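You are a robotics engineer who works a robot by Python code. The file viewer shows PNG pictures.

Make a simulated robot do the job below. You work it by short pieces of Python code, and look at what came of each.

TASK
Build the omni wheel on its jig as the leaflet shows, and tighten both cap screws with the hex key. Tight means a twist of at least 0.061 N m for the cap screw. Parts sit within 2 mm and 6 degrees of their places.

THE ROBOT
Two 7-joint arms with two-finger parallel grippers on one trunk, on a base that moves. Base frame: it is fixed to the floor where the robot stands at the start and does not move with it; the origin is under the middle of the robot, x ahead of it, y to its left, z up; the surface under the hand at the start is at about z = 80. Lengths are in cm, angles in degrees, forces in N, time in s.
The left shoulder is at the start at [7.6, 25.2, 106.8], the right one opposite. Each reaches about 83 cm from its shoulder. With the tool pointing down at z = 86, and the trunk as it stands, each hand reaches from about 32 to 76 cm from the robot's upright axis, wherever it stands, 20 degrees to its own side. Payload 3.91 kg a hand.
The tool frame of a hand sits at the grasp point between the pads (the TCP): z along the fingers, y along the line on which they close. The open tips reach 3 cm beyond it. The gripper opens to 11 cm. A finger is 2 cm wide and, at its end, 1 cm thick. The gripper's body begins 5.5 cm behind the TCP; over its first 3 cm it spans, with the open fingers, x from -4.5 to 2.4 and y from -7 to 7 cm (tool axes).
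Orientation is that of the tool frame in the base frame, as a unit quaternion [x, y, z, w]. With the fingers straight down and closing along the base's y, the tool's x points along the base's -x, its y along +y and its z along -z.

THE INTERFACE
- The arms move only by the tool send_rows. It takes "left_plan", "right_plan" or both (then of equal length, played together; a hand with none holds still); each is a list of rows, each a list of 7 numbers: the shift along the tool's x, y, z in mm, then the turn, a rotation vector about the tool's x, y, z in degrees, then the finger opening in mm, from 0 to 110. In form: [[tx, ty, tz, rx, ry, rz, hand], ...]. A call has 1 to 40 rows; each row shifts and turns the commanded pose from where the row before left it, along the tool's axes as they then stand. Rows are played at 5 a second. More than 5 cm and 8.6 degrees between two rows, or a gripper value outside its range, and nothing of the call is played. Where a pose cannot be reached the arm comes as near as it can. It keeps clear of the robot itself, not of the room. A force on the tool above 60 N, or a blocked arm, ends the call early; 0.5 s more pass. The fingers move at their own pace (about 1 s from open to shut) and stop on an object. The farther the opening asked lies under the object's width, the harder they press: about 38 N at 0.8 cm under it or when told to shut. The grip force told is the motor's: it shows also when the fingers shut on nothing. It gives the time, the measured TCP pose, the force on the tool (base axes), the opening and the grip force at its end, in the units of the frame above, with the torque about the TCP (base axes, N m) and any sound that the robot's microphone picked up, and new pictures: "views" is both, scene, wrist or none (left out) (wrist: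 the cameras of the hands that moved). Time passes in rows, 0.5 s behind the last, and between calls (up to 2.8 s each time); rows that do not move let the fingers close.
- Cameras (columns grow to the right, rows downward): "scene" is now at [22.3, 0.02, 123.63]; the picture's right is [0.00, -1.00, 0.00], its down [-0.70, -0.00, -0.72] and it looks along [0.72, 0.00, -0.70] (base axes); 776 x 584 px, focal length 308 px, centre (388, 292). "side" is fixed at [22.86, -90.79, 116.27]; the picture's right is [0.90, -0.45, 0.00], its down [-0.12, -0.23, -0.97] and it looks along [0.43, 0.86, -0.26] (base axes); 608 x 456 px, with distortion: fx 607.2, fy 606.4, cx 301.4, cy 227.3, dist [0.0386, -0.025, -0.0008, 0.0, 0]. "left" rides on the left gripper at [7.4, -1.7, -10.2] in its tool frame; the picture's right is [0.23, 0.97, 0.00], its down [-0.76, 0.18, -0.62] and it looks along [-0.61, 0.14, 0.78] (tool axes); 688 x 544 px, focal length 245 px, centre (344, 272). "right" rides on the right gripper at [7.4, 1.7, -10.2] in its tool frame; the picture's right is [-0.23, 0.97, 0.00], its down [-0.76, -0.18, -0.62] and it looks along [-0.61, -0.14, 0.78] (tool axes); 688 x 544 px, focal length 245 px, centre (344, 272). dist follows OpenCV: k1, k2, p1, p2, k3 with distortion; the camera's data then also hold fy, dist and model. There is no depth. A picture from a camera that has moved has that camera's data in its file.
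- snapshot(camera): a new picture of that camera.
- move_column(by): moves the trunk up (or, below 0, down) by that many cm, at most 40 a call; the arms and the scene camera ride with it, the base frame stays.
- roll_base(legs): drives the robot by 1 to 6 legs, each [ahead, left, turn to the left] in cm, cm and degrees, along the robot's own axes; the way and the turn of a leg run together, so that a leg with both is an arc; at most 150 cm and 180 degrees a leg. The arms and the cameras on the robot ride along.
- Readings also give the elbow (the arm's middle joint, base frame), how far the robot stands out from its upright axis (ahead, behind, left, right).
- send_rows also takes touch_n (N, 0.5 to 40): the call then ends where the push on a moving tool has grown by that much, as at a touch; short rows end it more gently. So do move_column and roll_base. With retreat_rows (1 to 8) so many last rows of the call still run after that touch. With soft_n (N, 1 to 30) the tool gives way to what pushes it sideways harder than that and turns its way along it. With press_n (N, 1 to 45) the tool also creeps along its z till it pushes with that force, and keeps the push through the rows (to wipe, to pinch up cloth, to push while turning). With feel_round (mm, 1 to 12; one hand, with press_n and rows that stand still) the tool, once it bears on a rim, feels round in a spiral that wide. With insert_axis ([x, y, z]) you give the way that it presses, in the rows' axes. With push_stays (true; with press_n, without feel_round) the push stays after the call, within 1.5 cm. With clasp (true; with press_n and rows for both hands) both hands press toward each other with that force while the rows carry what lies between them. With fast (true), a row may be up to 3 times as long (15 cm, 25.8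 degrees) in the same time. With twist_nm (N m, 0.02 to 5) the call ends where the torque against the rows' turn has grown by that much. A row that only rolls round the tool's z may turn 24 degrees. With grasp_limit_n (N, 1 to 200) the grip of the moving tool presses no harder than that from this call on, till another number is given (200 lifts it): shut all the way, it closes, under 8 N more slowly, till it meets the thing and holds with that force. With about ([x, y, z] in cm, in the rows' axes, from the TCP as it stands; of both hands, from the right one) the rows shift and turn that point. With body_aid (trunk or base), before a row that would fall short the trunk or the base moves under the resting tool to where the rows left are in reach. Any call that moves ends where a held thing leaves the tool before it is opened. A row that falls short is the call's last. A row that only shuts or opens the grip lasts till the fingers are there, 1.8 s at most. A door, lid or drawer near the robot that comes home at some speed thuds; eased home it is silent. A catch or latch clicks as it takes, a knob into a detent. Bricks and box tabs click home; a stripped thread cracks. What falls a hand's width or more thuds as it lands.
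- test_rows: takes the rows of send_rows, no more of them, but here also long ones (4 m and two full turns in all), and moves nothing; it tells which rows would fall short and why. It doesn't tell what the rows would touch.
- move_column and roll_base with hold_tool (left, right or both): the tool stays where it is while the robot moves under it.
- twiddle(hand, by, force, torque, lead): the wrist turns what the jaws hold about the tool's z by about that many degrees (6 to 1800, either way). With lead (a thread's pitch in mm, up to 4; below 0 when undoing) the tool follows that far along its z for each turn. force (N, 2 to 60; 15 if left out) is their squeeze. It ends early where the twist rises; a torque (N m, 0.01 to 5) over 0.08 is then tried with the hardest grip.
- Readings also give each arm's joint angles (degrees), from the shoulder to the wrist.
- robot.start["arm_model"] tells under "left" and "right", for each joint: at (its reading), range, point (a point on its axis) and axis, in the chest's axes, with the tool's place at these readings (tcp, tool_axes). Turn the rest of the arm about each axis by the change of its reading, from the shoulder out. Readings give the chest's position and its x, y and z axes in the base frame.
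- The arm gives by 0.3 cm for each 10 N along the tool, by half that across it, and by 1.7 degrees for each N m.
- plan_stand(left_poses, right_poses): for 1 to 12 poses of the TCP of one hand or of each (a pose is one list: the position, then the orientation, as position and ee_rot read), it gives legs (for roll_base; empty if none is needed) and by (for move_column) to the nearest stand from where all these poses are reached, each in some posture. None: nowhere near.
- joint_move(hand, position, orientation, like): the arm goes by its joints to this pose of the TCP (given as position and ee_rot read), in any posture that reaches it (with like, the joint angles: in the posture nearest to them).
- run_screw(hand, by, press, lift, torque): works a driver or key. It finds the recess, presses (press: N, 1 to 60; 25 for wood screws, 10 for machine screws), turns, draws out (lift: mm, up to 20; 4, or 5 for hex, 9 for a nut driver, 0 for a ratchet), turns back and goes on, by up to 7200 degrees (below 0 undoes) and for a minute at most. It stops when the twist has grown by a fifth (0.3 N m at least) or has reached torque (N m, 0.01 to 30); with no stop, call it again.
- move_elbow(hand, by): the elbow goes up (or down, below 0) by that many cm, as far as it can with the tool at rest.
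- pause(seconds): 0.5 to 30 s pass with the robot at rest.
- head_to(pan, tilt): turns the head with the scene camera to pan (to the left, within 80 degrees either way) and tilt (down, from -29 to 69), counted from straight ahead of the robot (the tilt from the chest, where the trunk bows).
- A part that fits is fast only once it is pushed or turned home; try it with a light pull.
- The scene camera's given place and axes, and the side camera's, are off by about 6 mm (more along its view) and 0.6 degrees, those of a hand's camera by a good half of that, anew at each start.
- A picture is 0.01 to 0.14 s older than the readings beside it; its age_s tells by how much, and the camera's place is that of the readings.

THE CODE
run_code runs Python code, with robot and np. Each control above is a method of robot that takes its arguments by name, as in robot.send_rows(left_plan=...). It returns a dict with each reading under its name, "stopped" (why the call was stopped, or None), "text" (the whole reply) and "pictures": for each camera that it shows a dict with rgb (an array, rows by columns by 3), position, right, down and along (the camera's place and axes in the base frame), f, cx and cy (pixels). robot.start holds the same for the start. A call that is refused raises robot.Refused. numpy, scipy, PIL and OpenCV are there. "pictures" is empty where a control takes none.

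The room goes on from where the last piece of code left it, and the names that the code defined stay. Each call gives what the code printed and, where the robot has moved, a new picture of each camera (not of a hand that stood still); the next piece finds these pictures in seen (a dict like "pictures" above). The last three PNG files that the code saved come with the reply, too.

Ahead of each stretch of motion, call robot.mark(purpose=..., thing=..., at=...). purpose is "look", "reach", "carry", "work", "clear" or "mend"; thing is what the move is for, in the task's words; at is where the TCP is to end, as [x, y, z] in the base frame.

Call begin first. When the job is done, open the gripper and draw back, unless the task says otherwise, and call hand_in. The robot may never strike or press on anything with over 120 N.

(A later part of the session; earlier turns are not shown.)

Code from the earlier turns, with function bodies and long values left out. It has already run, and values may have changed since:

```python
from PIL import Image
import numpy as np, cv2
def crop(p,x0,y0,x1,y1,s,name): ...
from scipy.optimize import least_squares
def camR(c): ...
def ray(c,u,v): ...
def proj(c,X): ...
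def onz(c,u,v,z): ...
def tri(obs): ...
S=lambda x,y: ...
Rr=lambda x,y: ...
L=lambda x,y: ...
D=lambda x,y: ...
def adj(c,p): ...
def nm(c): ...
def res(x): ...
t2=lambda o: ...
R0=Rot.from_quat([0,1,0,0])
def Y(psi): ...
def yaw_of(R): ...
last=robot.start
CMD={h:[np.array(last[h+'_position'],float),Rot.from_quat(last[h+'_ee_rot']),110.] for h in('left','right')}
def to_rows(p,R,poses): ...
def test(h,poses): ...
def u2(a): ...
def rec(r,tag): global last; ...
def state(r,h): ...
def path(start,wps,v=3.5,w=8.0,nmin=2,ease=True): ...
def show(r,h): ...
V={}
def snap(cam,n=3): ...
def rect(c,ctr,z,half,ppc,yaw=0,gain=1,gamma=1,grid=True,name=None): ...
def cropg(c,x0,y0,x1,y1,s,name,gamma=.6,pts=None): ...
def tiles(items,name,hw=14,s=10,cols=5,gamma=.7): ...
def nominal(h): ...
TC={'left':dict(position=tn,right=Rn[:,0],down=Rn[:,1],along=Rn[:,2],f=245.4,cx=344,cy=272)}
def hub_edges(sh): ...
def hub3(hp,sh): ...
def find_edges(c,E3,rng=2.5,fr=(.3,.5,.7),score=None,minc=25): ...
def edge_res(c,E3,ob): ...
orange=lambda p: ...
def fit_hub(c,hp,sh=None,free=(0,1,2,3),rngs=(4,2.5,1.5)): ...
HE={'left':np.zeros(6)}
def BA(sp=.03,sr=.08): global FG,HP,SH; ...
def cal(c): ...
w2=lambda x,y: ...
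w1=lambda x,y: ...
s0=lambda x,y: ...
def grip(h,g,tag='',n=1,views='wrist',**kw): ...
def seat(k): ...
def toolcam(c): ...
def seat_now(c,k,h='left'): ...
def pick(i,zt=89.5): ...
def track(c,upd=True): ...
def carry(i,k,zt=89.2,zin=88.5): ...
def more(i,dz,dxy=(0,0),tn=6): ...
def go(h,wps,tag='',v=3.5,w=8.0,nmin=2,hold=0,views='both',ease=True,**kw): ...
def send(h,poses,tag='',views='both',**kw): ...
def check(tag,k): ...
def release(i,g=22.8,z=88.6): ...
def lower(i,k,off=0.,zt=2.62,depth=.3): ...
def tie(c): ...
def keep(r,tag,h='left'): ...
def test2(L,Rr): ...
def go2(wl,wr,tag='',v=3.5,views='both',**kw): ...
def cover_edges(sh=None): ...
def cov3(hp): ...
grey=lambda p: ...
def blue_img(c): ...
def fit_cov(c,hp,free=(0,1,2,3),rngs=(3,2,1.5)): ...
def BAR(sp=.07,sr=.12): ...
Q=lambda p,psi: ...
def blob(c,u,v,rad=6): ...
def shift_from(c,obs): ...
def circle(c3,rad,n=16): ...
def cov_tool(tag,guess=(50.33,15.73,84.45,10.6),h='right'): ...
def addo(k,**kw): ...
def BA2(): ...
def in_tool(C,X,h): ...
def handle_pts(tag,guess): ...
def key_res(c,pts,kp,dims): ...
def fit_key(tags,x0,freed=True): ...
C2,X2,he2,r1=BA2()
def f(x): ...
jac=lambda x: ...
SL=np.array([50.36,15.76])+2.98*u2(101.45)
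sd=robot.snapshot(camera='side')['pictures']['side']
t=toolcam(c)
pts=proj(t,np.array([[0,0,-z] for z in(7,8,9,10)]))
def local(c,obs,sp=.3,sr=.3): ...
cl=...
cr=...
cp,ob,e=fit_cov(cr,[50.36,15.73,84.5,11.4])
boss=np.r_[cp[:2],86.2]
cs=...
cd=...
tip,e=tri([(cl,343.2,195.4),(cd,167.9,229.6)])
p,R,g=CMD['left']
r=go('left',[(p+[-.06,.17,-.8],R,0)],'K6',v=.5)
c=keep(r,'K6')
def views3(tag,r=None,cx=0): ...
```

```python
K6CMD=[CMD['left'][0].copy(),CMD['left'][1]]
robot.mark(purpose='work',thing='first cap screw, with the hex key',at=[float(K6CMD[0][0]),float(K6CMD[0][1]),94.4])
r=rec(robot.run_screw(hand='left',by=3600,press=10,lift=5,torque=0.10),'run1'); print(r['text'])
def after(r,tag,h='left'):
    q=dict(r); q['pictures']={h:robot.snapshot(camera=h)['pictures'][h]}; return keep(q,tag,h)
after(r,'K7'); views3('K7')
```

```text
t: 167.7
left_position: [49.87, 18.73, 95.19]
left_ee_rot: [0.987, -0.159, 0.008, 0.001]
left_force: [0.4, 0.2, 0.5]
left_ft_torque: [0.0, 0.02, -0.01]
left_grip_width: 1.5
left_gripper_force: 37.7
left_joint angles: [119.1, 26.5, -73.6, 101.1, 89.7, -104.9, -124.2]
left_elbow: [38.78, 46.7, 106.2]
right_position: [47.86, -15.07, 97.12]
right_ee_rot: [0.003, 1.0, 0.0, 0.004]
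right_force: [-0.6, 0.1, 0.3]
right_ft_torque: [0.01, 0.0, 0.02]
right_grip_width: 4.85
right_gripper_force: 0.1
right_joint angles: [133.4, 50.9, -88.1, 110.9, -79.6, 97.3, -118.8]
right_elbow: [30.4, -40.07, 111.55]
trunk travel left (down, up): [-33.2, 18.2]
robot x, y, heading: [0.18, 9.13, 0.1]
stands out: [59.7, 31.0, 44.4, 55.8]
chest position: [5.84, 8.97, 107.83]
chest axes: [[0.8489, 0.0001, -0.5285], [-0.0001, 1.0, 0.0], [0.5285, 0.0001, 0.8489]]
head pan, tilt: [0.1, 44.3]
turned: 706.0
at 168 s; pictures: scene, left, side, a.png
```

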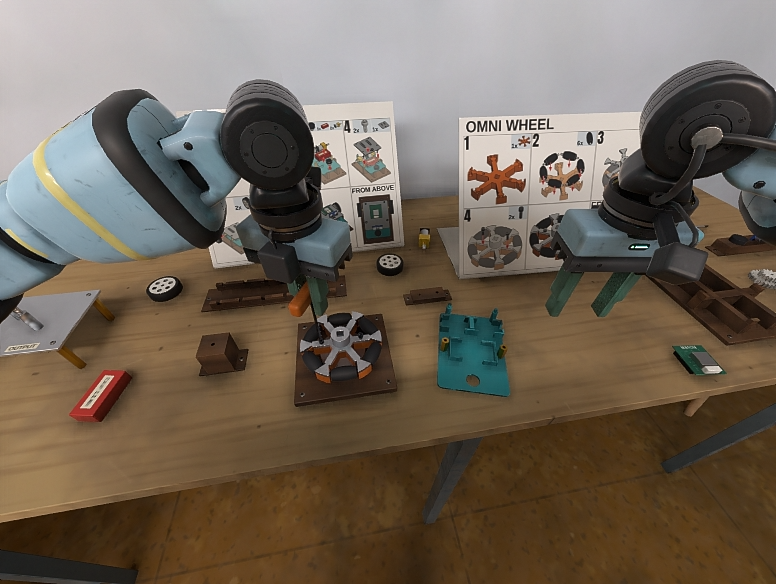

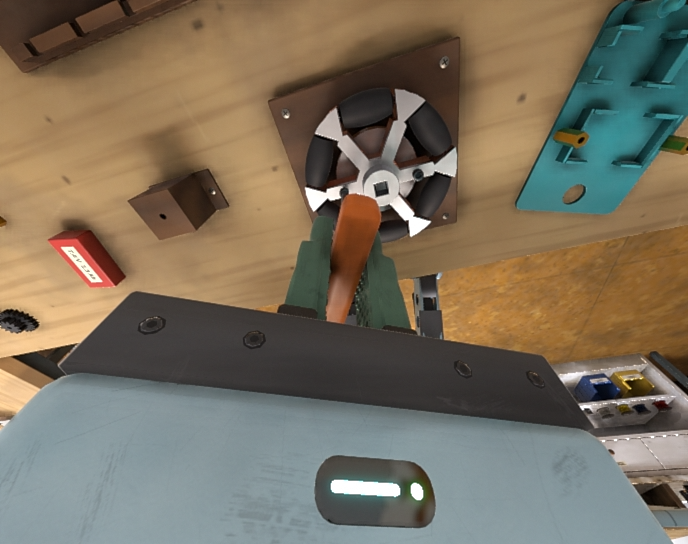

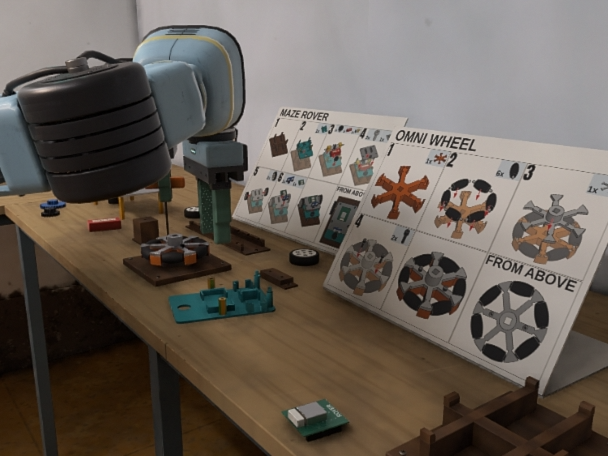

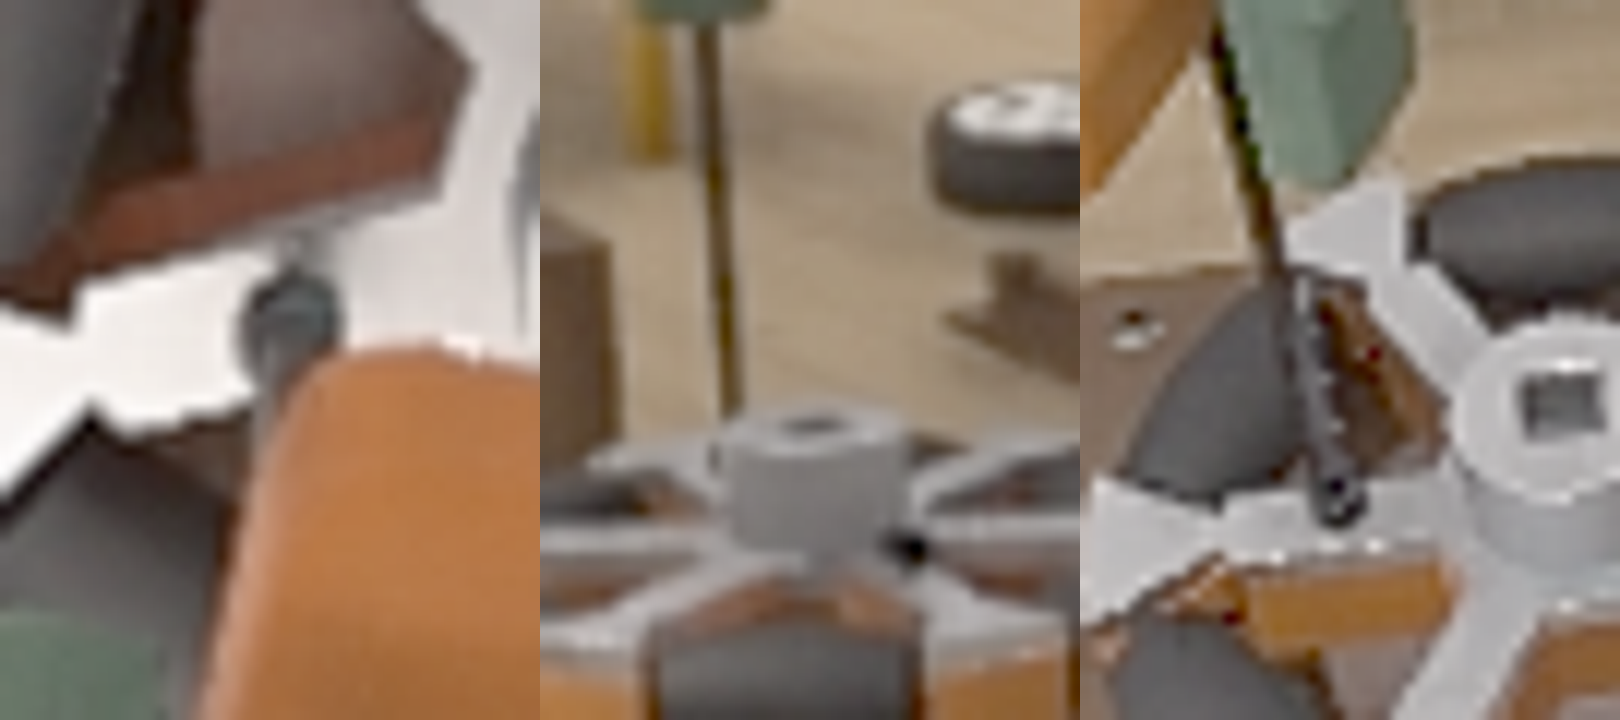

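```python
p,R=state(r,'left'); print(p,yaw_of(R),R.apply([0,0,1]))
cl=local(cal(V['K7']),[(X2['jFL'],(285.8,114.2)),(X2['jFR'],(444,62.5)),(X2['jNR'],(445.3,217.8)),(X2['f1'],(212.6,193))],.1,.13)
cp,ob,e=fit_cov(cl,[50.36,15.76,84.45,8.5],rngs=(4,3,2,1.5)); print(cp,len(ob),e)
TIP=np.array([.14,-.05,-9.72])
def tip_world(C):
    t=adj(TC['left'],HE['left']); return C['position']+camR(C)@(camR(t).T@(R0.apply(TIP)-t['position']))
print('tip',tip_world(cl),'hole',cp[:2]+2.98*u2(cp[3]+90),proj(toolcam(V['K7']),TIP))
for z in(84.9,85.1,85.3): print(onz(cl,344.3,192.1,z),onz(cl,418.3,175.6,z))
print('right hole',cp[:2]-2.98*u2(cp[3]+90))
_=cropg(V['K7'],275,50,475,250,6,'b.png',gamma=.8,pts=ob[:,1:])
```

```text
[49.87 18.73 95.19] 161.69694459300527 [ 0.02 -0.   -1.  ]
local [ 0.08  0.04 -0.06  0.06 -0.09  0.  ] 0.9680502257755563
[50.41 15.76 84.49  9.3 ] 117 0.229418223864978
tip [49.93 18.73 85.53] hole [49.93 18.7 ] [[343.58 195.59]]
[49.98 18.67 84.9 ] [50.78 12.7  84.9 ]
[50.05 18.66 85.1 ] [50.84 12.75 85.1 ]
[50.12 18.65 85.3 ] [50.91 12.8  85.3 ]
right hole [50.89 12.82]
at 168 s; pictures: b.png
```

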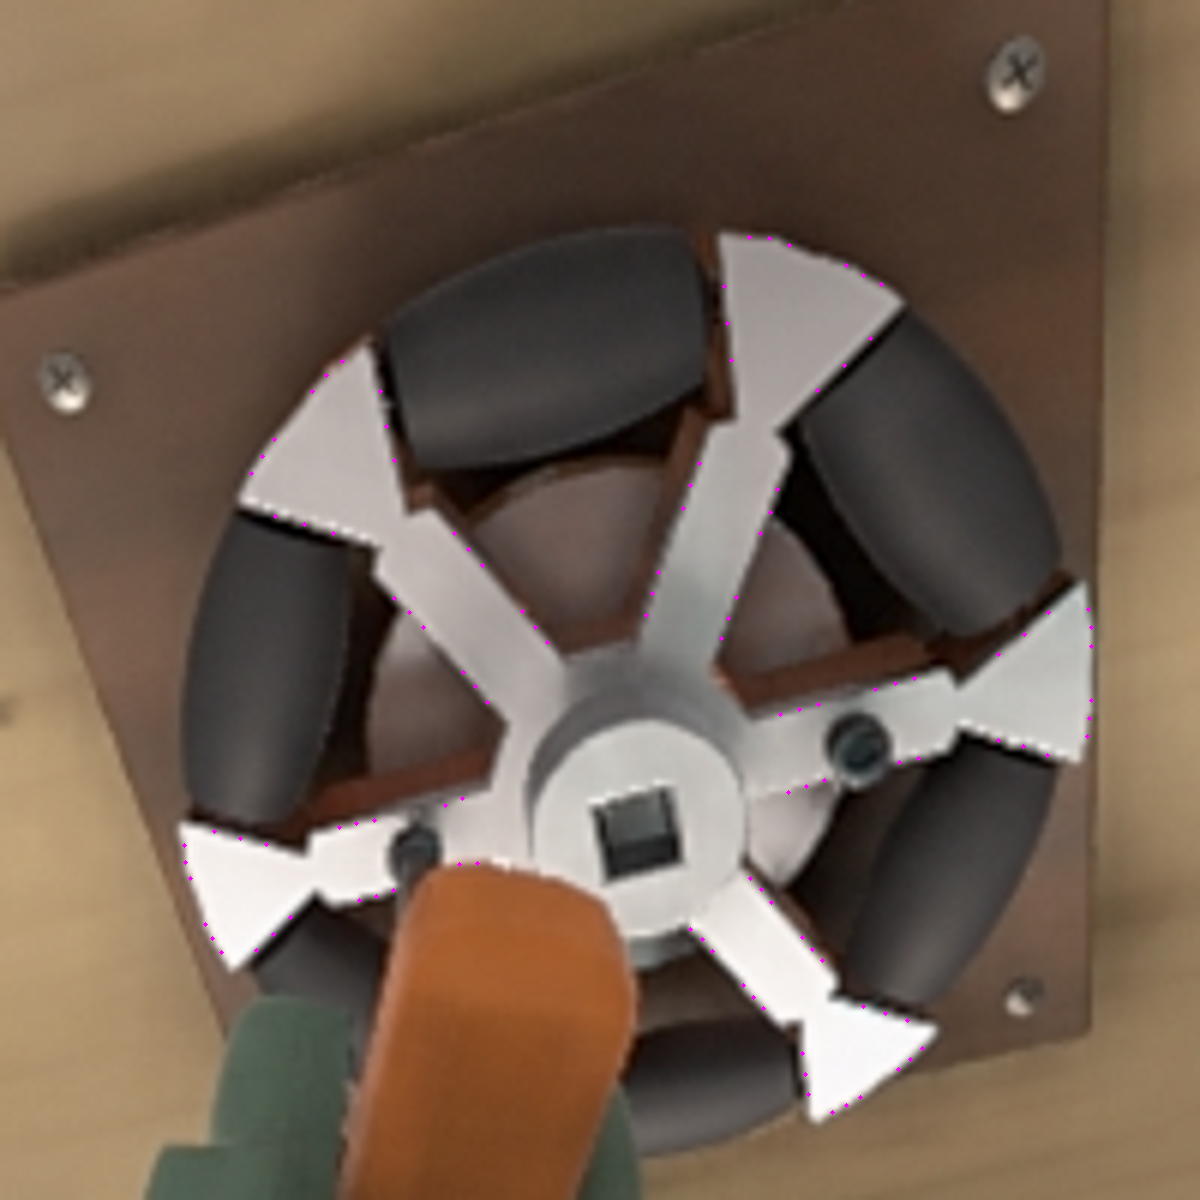

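```python
def upright(r):
    p,R=state(r,'left'); rv=np.degrees((R.inv()*Y(yaw_of(R))).as_rotvec()); print('lean',rv)
    q=robot.send_rows(left_plan=[[0,0,0,*map(float,rv),0]],about=[0,0,9.72],views='none'); rec(q,'up'); p,R=state(q,'left'); print(p,R.apply([0,0,1])); return q
upright(r)
r=rec(robot.run_screw(hand='left',by=3600,press=10,lift=5,torque=0.10),'run2'); print(r['text'])
after(r,'K8'); views3('K8')
```

```text
lean [-0.03 -0.92  0.  ]
[49.98 18.56 95.26] [-0.  0. -1.]
t: 221.5
left_position: [49.8, 18.8, 95.05]
left_ee_rot: [0.977, -0.213, 0.005, 0.001]
left_force: [0.0, -0.6, -1.1]
left_ft_torque: [-0.01, -0.01, -0.04]
left_grip_width: 1.5
left_gripper_force: 38.1
left_joint angles: [120.4, 26.9, -74.8, 101.0, 90.8, -104.0, -130.6]
left_elbow: [38.69, 46.79, 106.44]
right_position: [47.86, -15.08, 97.12]
right_ee_rot: [0.003, 1.0, 0.0, 0.004]
right_force: [0.8, -1.2, 0.5]
right_ft_torque: [-0.01, -0.02, 0.02]
right_grip_width: 4.85
right_gripper_force: 0.0
right_joint angles: [133.8, 50.9, -87.9, 110.9, -79.4, 97.6, -118.8]
right_elbow: [30.38, -40.14, 111.44]
trunk travel left (down, up): [-32.9, 18.6]
robot x, y, heading: [0.18, 9.13, 0.1]
stands out: [59.6, 31.1, 44.5, 55.8]
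chest position: [6.07, 9.0, 107.61]
chest axes: [[0.8474, 0.0001, -0.5309], [-0.0001, 1.0, 0.0], [0.5309, 0.0, 0.8474]]
head pan, tilt: [0.1, 44.3]
turned: 293.0
at 222 s; pictures: scene, left, side, a.png
```

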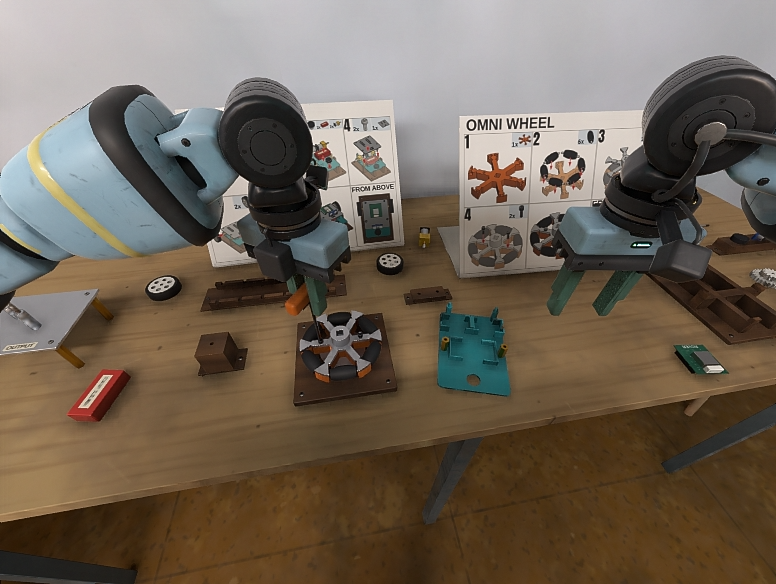

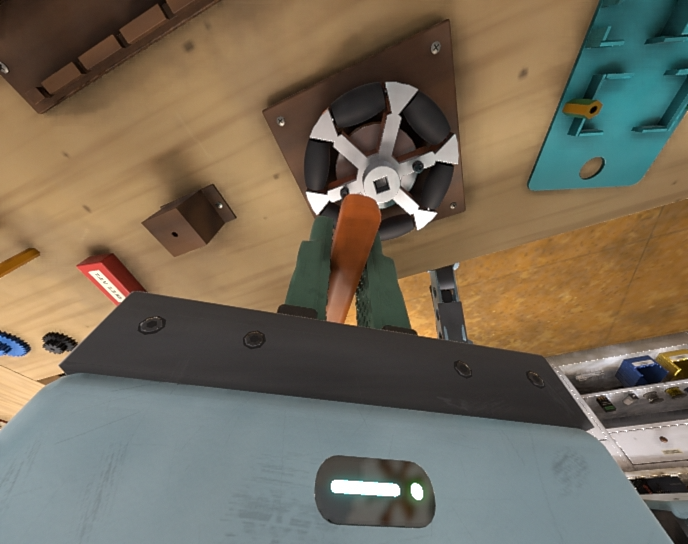

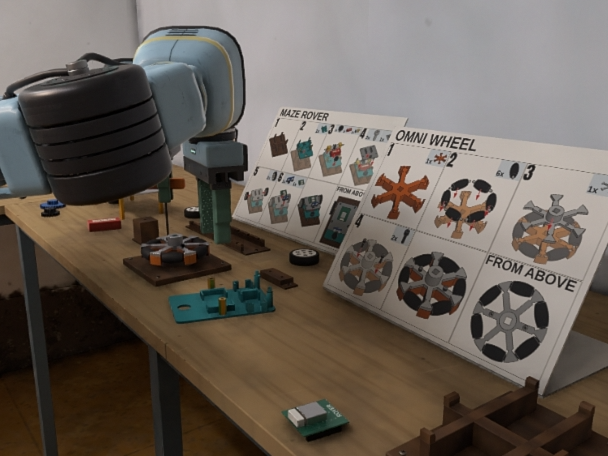

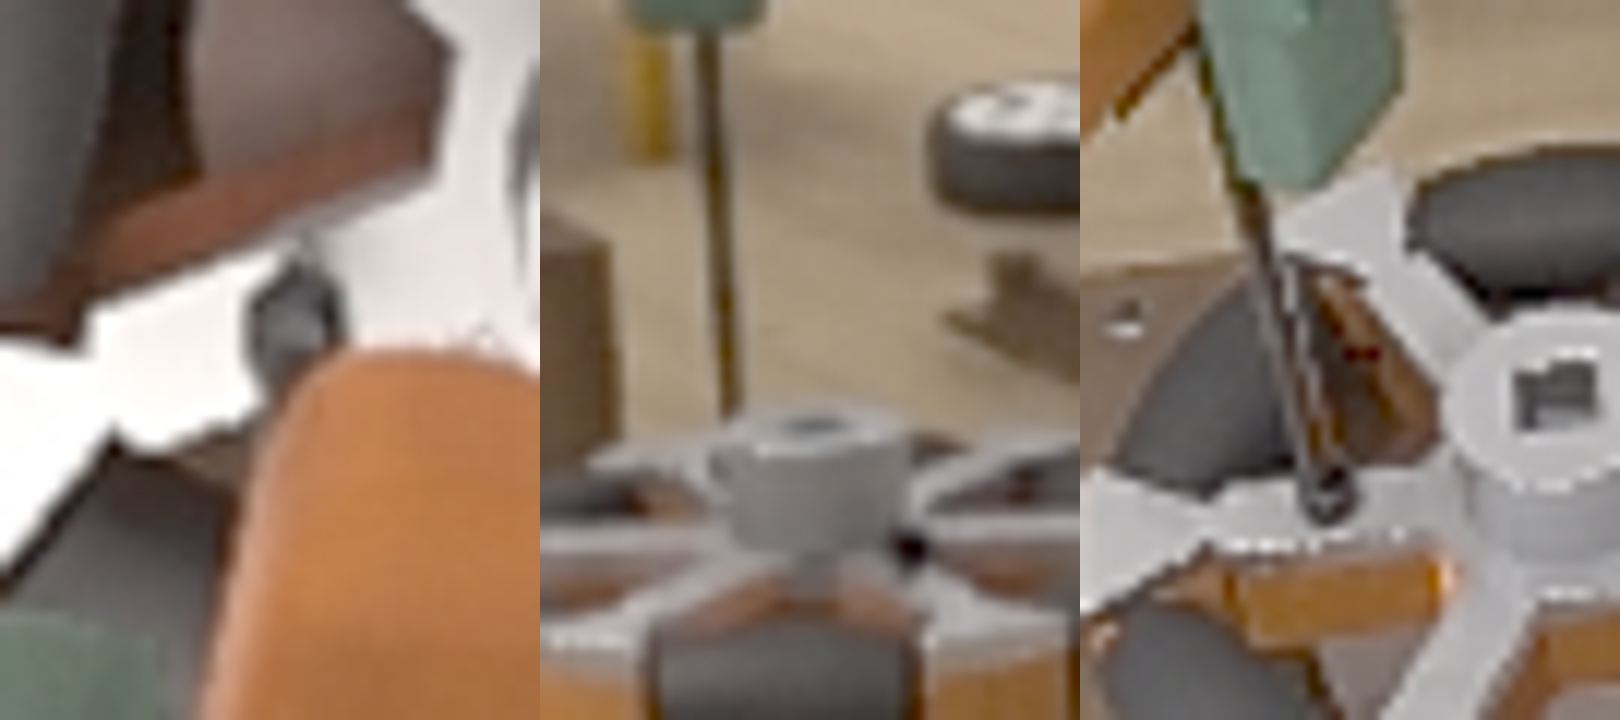

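```python
print({k:v for k,v in r.items() if not k.startswith(('left','right','text','pict','chest'))})
r=rec(robot.run_screw(hand='left',by=3600,press=10,lift=5,torque=0.10),'run3'); print(r['text'])
after(r,'K9'); views3('K9')
```

```text
{'stopped': None, 't': 221.5, 'trunk travel left (down, up)': [-32.9, 18.6], 'robot x, y, heading': [0.18, 9.13, 0.1], 'stands out': [59.6, 31.1, 44.5, 55.8], 'head pan, tilt': [0.1, 44.3], 'turned': 293.0}
t: 249.2
left_position: [49.87, 18.79, 94.52]
left_ee_rot: [0.994, -0.104, 0.009, 0.005]
left_force: [0.3, 0.7, -0.5]
left_ft_torque: [0.01, 0.06, 0.0]
left_grip_width: 1.5
left_gripper_force: 37.7
left_joint angles: [119.4, 27.1, -74.1, 101.7, 89.7, -103.9, -117.9]
left_elbow: [38.76, 46.75, 105.81]
right_position: [47.85, -15.05, 97.14]
right_ee_rot: [0.003, 1.0, -0.001, 0.004]
right_force: [1.1, 0.6, -0.8]
right_ft_torque: [-0.04, 0.02, 0.03]
right_grip_width: 4.85
right_gripper_force: 0.0
right_joint angles: [134.2, 50.9, -87.7, 110.8, -79.1, 97.9, -118.7]
right_elbow: [30.56, -40.02, 111.25]
trunk travel left (down, up): [-32.5, 18.9]
robot x, y, heading: [0.18, 9.13, 0.1]
stands out: [59.8, 31.2, 44.7, 55.8]
chest position: [6.03, 9.05, 107.37]
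chest axes: [[0.846, 0.0, -0.5332], [-0.0001, 1.0, -0.0002], [0.5332, 0.0002, 0.846]]
head pan, tilt: [0.1, 44.3]
turned: 533.0
stopped: the twist has grown
at 249 s; pictures: scene, left, side, a.png
```

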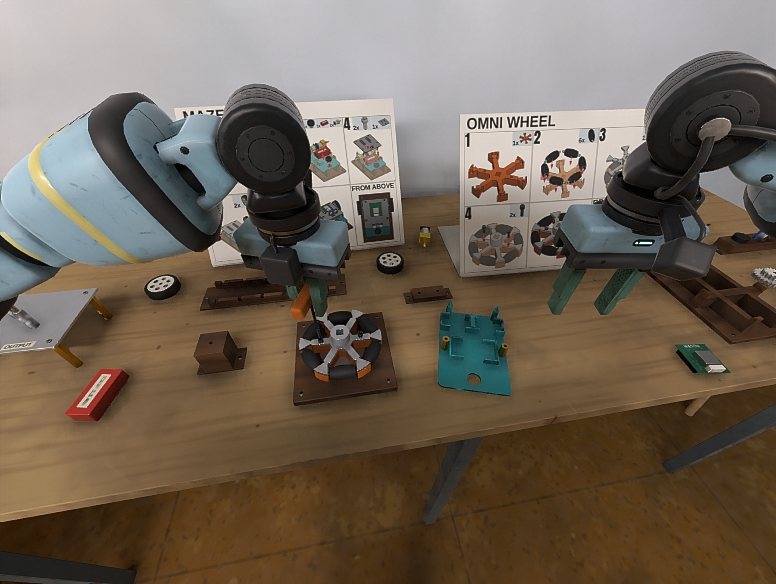

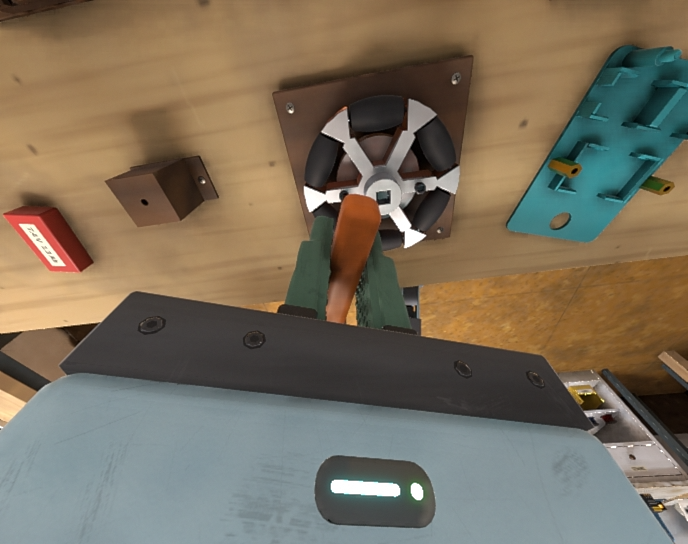

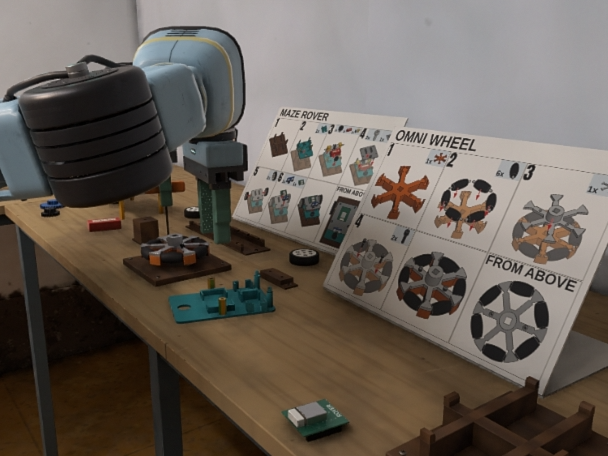

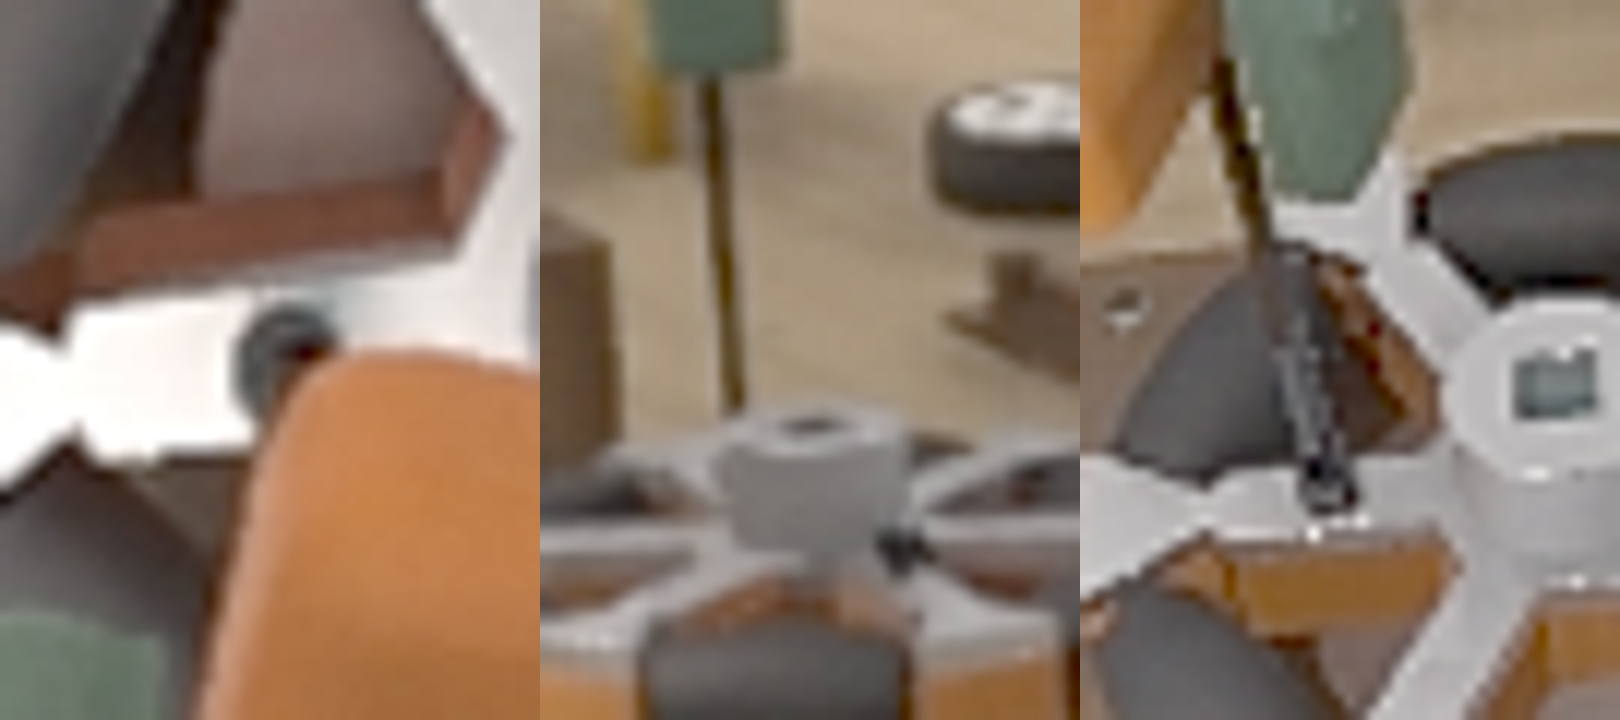

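```python
def nip(n=10,step=2.5,tw=.1):
    y0=yaw_of(state(last,'left')[1])
    q=rec(robot.send_rows(left_plan=[[0,0,0,0,0,0,0]]*2+[[0,0,0,0,0,step,0]]*n,press_n=7,twist_nm=tw,views='none'),'nip')
    p,R=state(q,'left'); print(q['stopped'],p,'turned',y0-yaw_of(R),q['left_force'],q['left_ft_torque'],{k:v for k,v in q.items() if not k.startswith(('left','right','text','pict','chest'))}); return q
r=nip()
```

```text
stopped in row 5 (left hand): the torque grew by the amount asked; the commanded pose is now the measured one [49.88 18.9  94.39] turned 4.0449298924597485 [0.8, 0.3, -0.3] [0.01, 0.01, 0.04] {'stopped': 'stopped in row 5 (left hand): the torque grew by the amount asked; the commanded pose is now the measured one', 't': 250.7, 'trunk travel left (down, up)': [-32.5, 18.9], 'robot x, y, heading': [0.18, 9.12, 0.1], 'stands out': [59.7, 31.1, 44.5, 55.8], 'head pan, tilt': [0.1, 44.3], 'stopped in row 5 (left hand)': 'the torque grew by the amount asked; the commanded pose is now the measured one'}
at 251 s; pictures: scene, left, side
```

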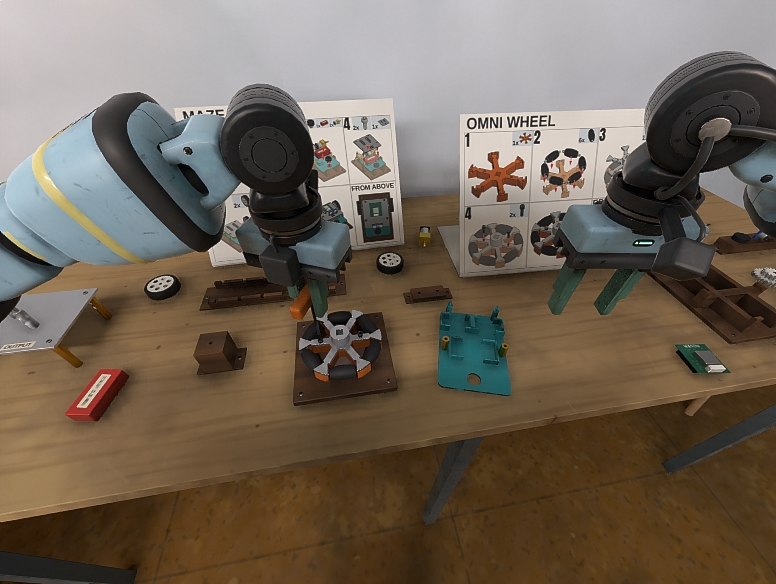

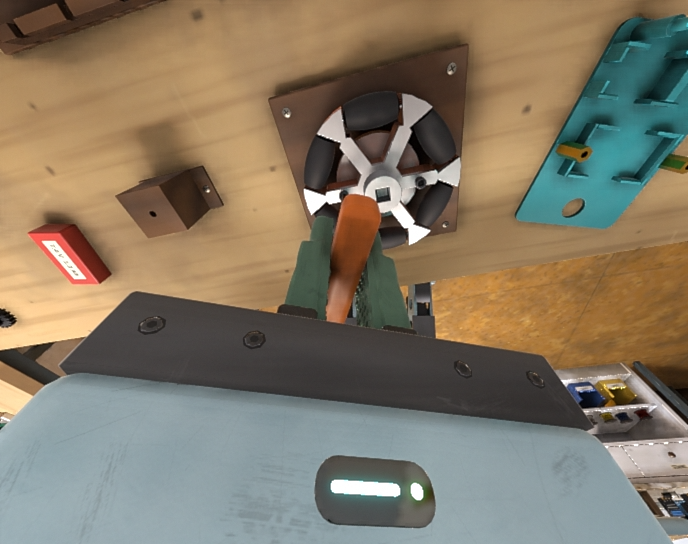

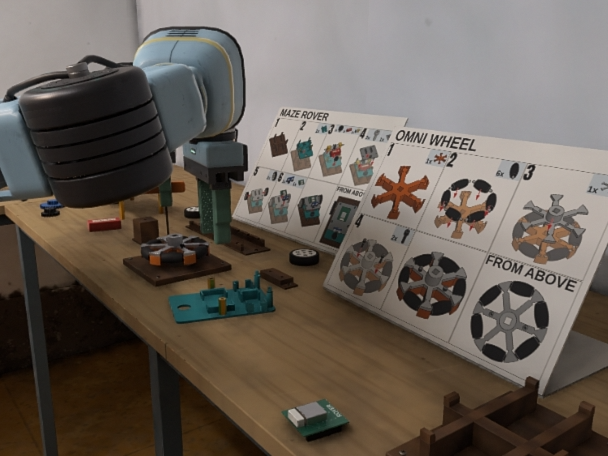

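```python
after(r,'K10'); cp,ob,e=fit_cov(cal(V['K10']),[50.38,15.8,84.45,7],rngs=(5,4,3,2,1.5)); print(cp,len(ob),e)
assert e<.35
p,R=state(r,'left'); CMD['left']=[p,R,0.]
SR=np.array([50.39,15.76])-2.98*u2(cp[3]+90); tg=SR+K6CMD[0][:2]-np.array([49.77,18.68])
robot.mark(purpose='carry',thing='hex key',at=[*map(float,tg),95.75])
r=go('left',[(p+R.apply([0,0,-.9]),R,0)],'K11',v=.5,views='none')
r=go('left',[([*(p[:2]*.9+tg*.1),96.6],Y(-178),0),([*(p[:2]*.15+tg*.85),96.6],Y(-88),0),([*tg,95.75],Y(-64.85),0)],'K12',v=1.5); keep(r,'K12')
views3('K12',cx=30)
```

```text
[50.39 15.98 84.48  8.61] 110 0.26735719271086755
t=251.3 left p=[49.91 18.71 95.11] yaw=164.13 dp=[ 0.05 -0.19 -0.18] drot=[-0.1   0.13  0.11] F=[-0.2, -1.5, -6.3] T=[-0.11, 0.01, 0.04] w=1.5 gf=38.1 stop=None
   joints=[122.6, 27.2, -77.2, 101.3, 92.0, -102.1, -121.6] chest=[6.07, 9.02, 107.41]
t=255.3 left p=[50.76 12.63 95.72] yaw=-64.93 dp=[-0.01 -0.35 -0.03] drot=[-0.1   0.06 -0.08] F=[-0.8, 0.0, -0.6] T=[-0.01, -0.02, -0.01] w=1.5 gf=38.6 stop=None
   joints=[130.5, 17.6, -86.0, 91.8, 98.1, -96.2, 10.1] chest=[6.03, 9.0, 107.33]
at 255 s; pictures: scene, left, side, a.png
```

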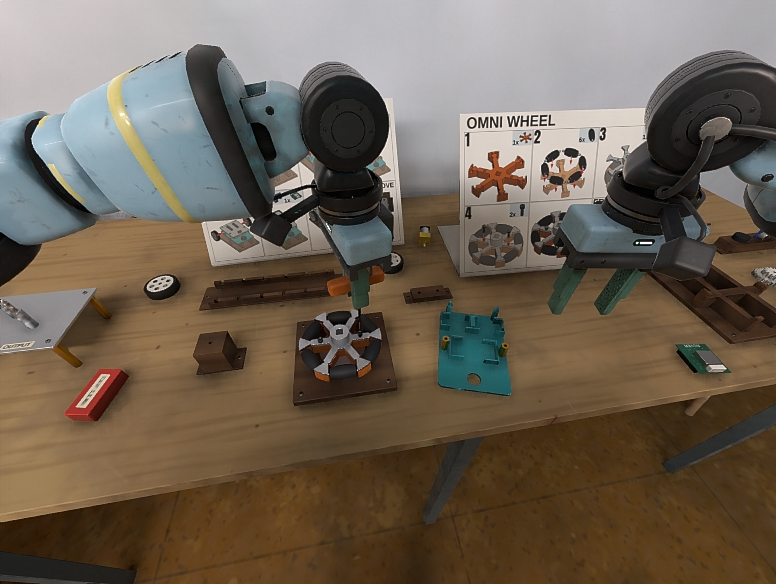

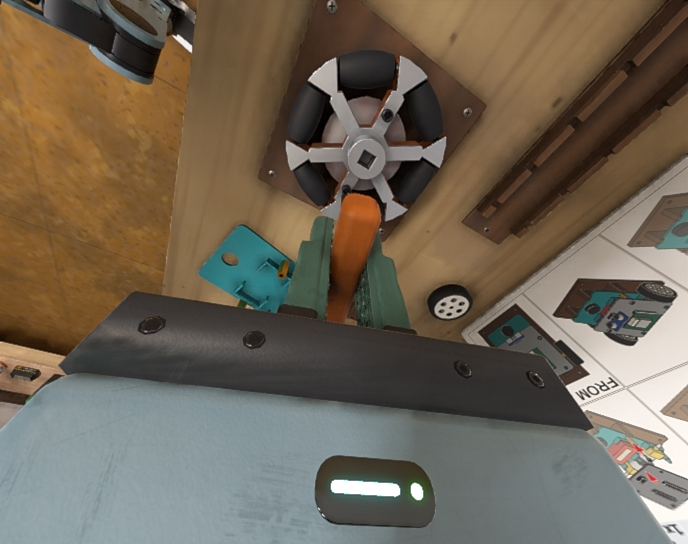

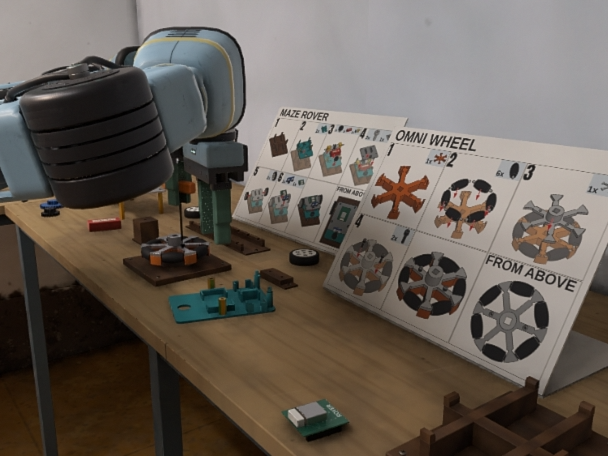

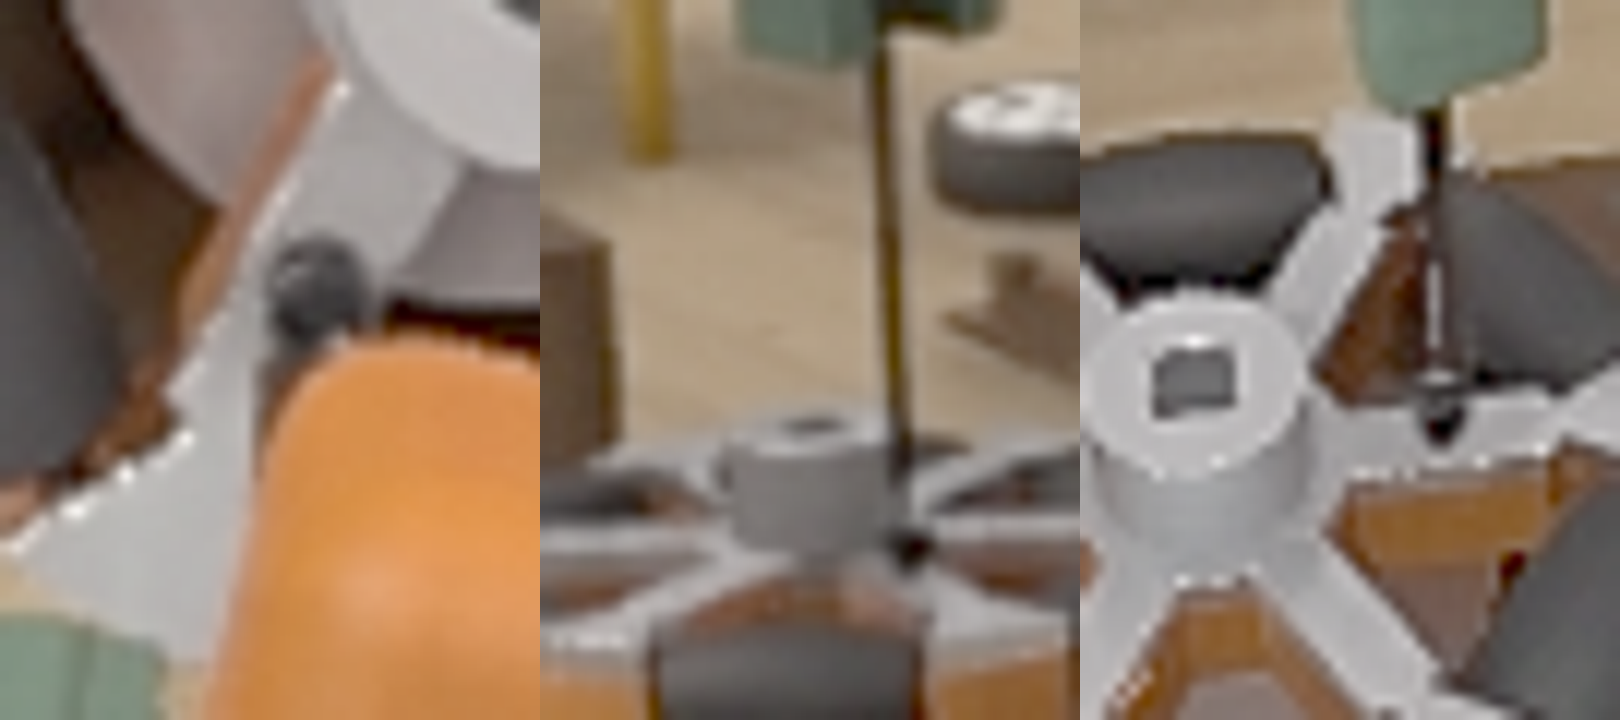

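```python
after(r,'K13')
c=V['K13']
it=[(c,*np.round(proj(cal(c),X2[k])[0],1),k) for k in('jNL','jFL','jNR','rs')]
tiles(it,'c.png',cols=4,hw=10,s=10,gamma=.6)
cp,ob,e=fit_cov(cal(c),[50.38,15.7,84.45,9.5],rngs=(5,4,3,2,1.5)); print(cp,len(ob),e)
_=cropg(c,270,35,470,235,6,'b.png',gamma=.7,pts=ob[:,1:])
views3('K13',cx=30)
```

```text
[50.39 15.66 84.48  9.45] 130 0.21204299485625588
at 255 s; pictures: c.png, b.png, a.png
```

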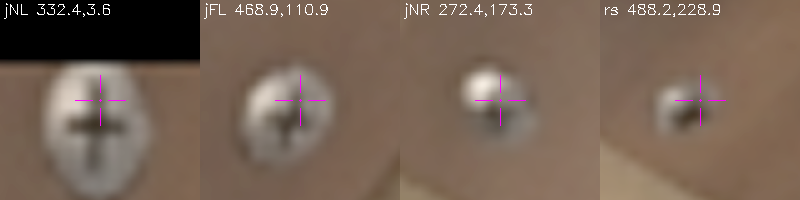

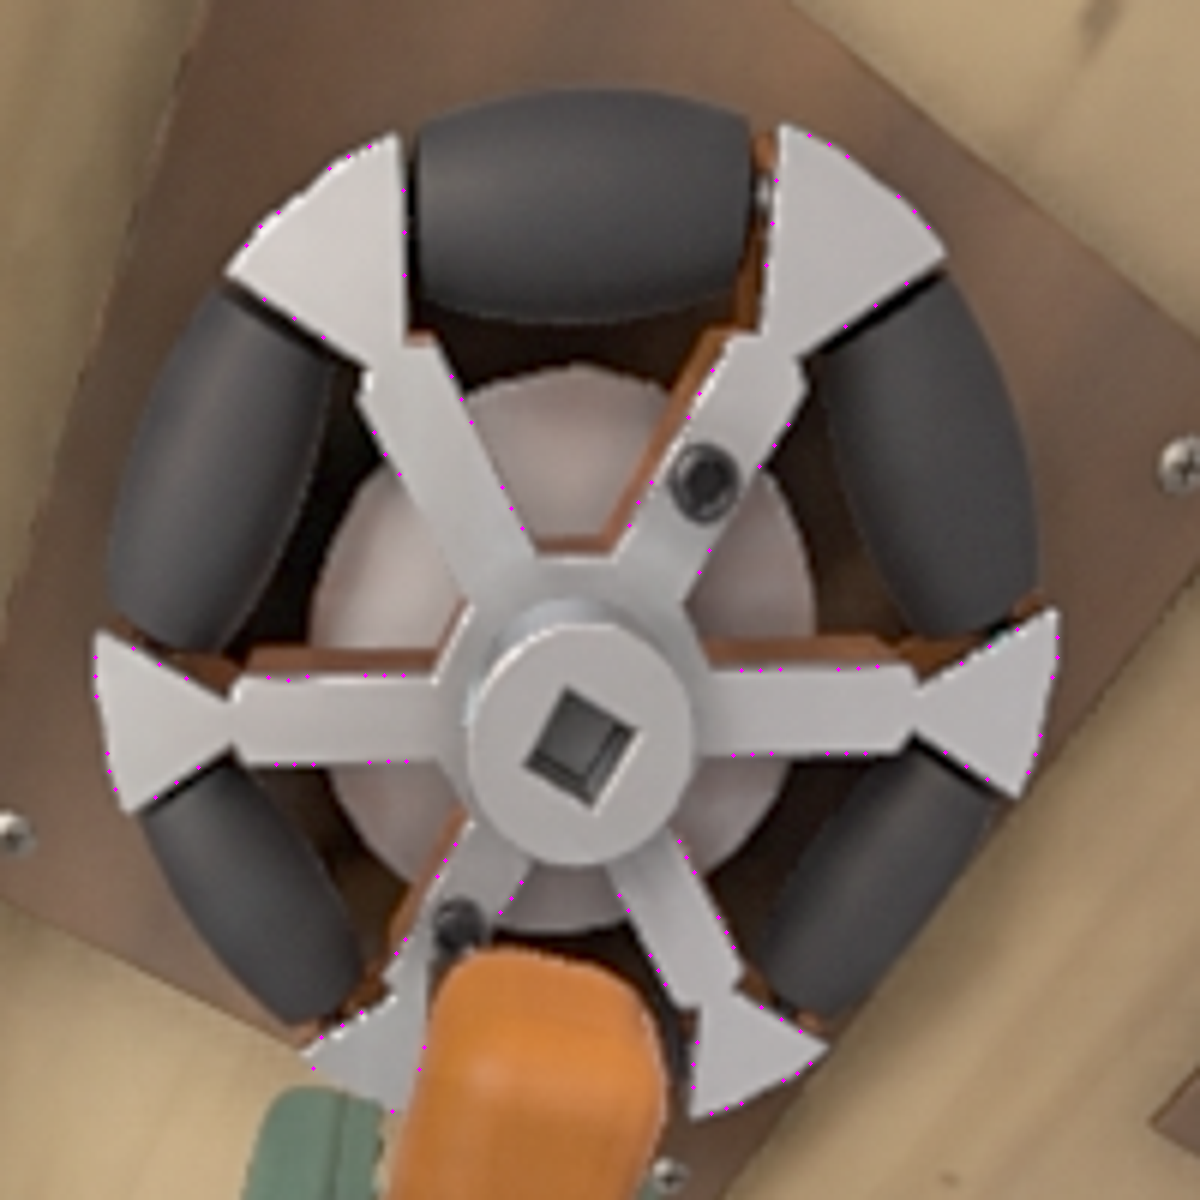

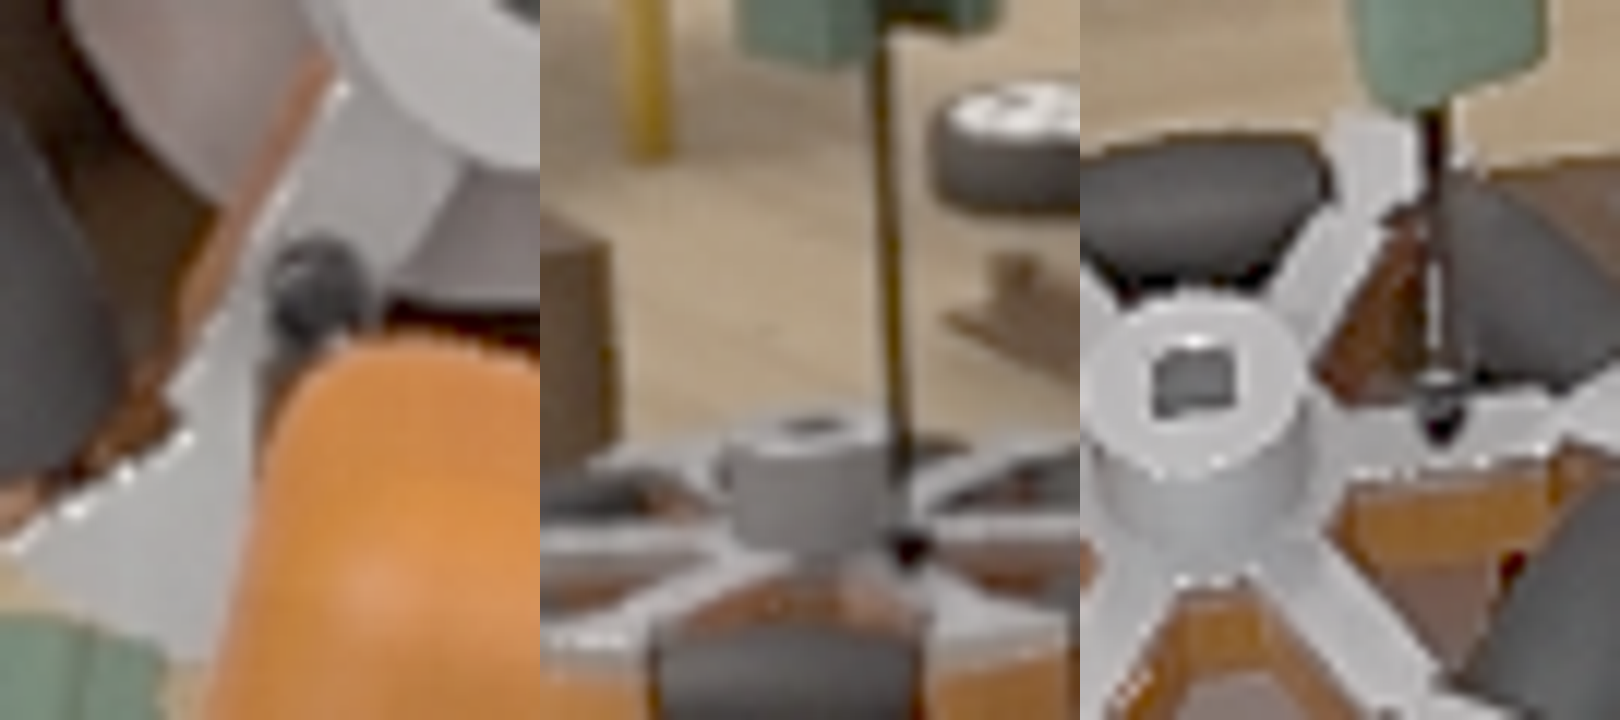

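```python
H=np.array([50.88,12.82,85.2]); cl=cal(V['K13']); cs=V['K13scene']
def f(d):
    return np.r_[(proj(cl,H)-proj(cl,H-d))[0]-[3.0,-5.3],(proj(cd,H)-proj(cd,H-d))[0]-[.9,5.1],(proj(cs,H)-proj(cs,H-[d[0],d[1],0]))[0,0]-.3]
s_=least_squares(f,np.zeros(3)); d=s_.x; print(d,s_.fun)
p,R,g=CMD['left']
r=go('left',[(p+[d[0],d[1],d[2]+.6],R,0)],'K14',v=.5,views='wrist'); keep(r,'K14')
_=cropg(V['K14'],320,165,365,225,10,'b.png',gamma=.6)
robot.mark(purpose='work',thing='second cap screw, with the hex key',at=[float(CMD['left'][0][0]),float(CMD['left'][0][1]),94.4])
r=rec(robot.run_screw(hand='left',by=3600,press=10,lift=5,torque=0.10),'run4'); print(r['text'])
after(r,'K15'); views3('K15',cx=30)
```

```text
[ 0.17  0.13 -1.08] [-0.33  0.42  0.14  0.37 -1.12]
t=256.0 left p=[51.   12.9  95.14] yaw=-64.93 dp=[ 0.06 -0.22 -0.13] drot=[-0.1   0.06 -0.08] F=[0.0, -0.1, -0.2] T=[0.03, -0.03, -0.01] w=1.5 gf=38.5 stop=None
   joints=[130.0, 17.9, -86.2, 91.8, 97.6, -95.9, 9.6] chest=[6.03, 9.01, 107.32]
t: 325.2
left_position: [50.9, 13.01, 95.62]
left_ee_rot: [0.962, -0.273, 0.014, -0.001]
left_force: [0.1, -0.3, -1.4]
left_ft_torque: [-0.02, -0.01, 0.0]
left_grip_width: 1.5
left_gripper_force: 38.1
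left_joint angles: [121.9, 17.1, -75.4, 93.0, 89.0, -103.8, -136.0]
left_elbow: [40.4, 41.2, 107.29]
right_position: [47.93, -14.97, 97.09]
right_ee_rot: [0.003, 1.0, 0.0, 0.004]
right_force: [-0.7, 0.6, -0.3]
right_ft_torque: [0.02, 0.0, 0.01]
right_grip_width: 4.85
right_gripper_force: 0.0
right_joint angles: [134.1, 50.9, -87.8, 110.8, -79.2, 97.8, -118.8]
right_elbow: [30.37, -40.0, 111.28]
trunk travel left (down, up): [-32.6, 18.8]
robot x, y, heading: [0.18, 9.12, 0.1]
stands out: [60.3, 31.1, 39.0, 55.8]
chest position: [6.0, 8.92, 107.36]
chest axes: [[0.8462, 0.0001, -0.5328], [-0.0001, 1.0, 0.0], [0.5328, 0.0, 0.8462]]
head pan, tilt: [0.1, 44.3]
turned: 201.0
at 325 s; pictures: scene, left, side, b.png, a.png
```

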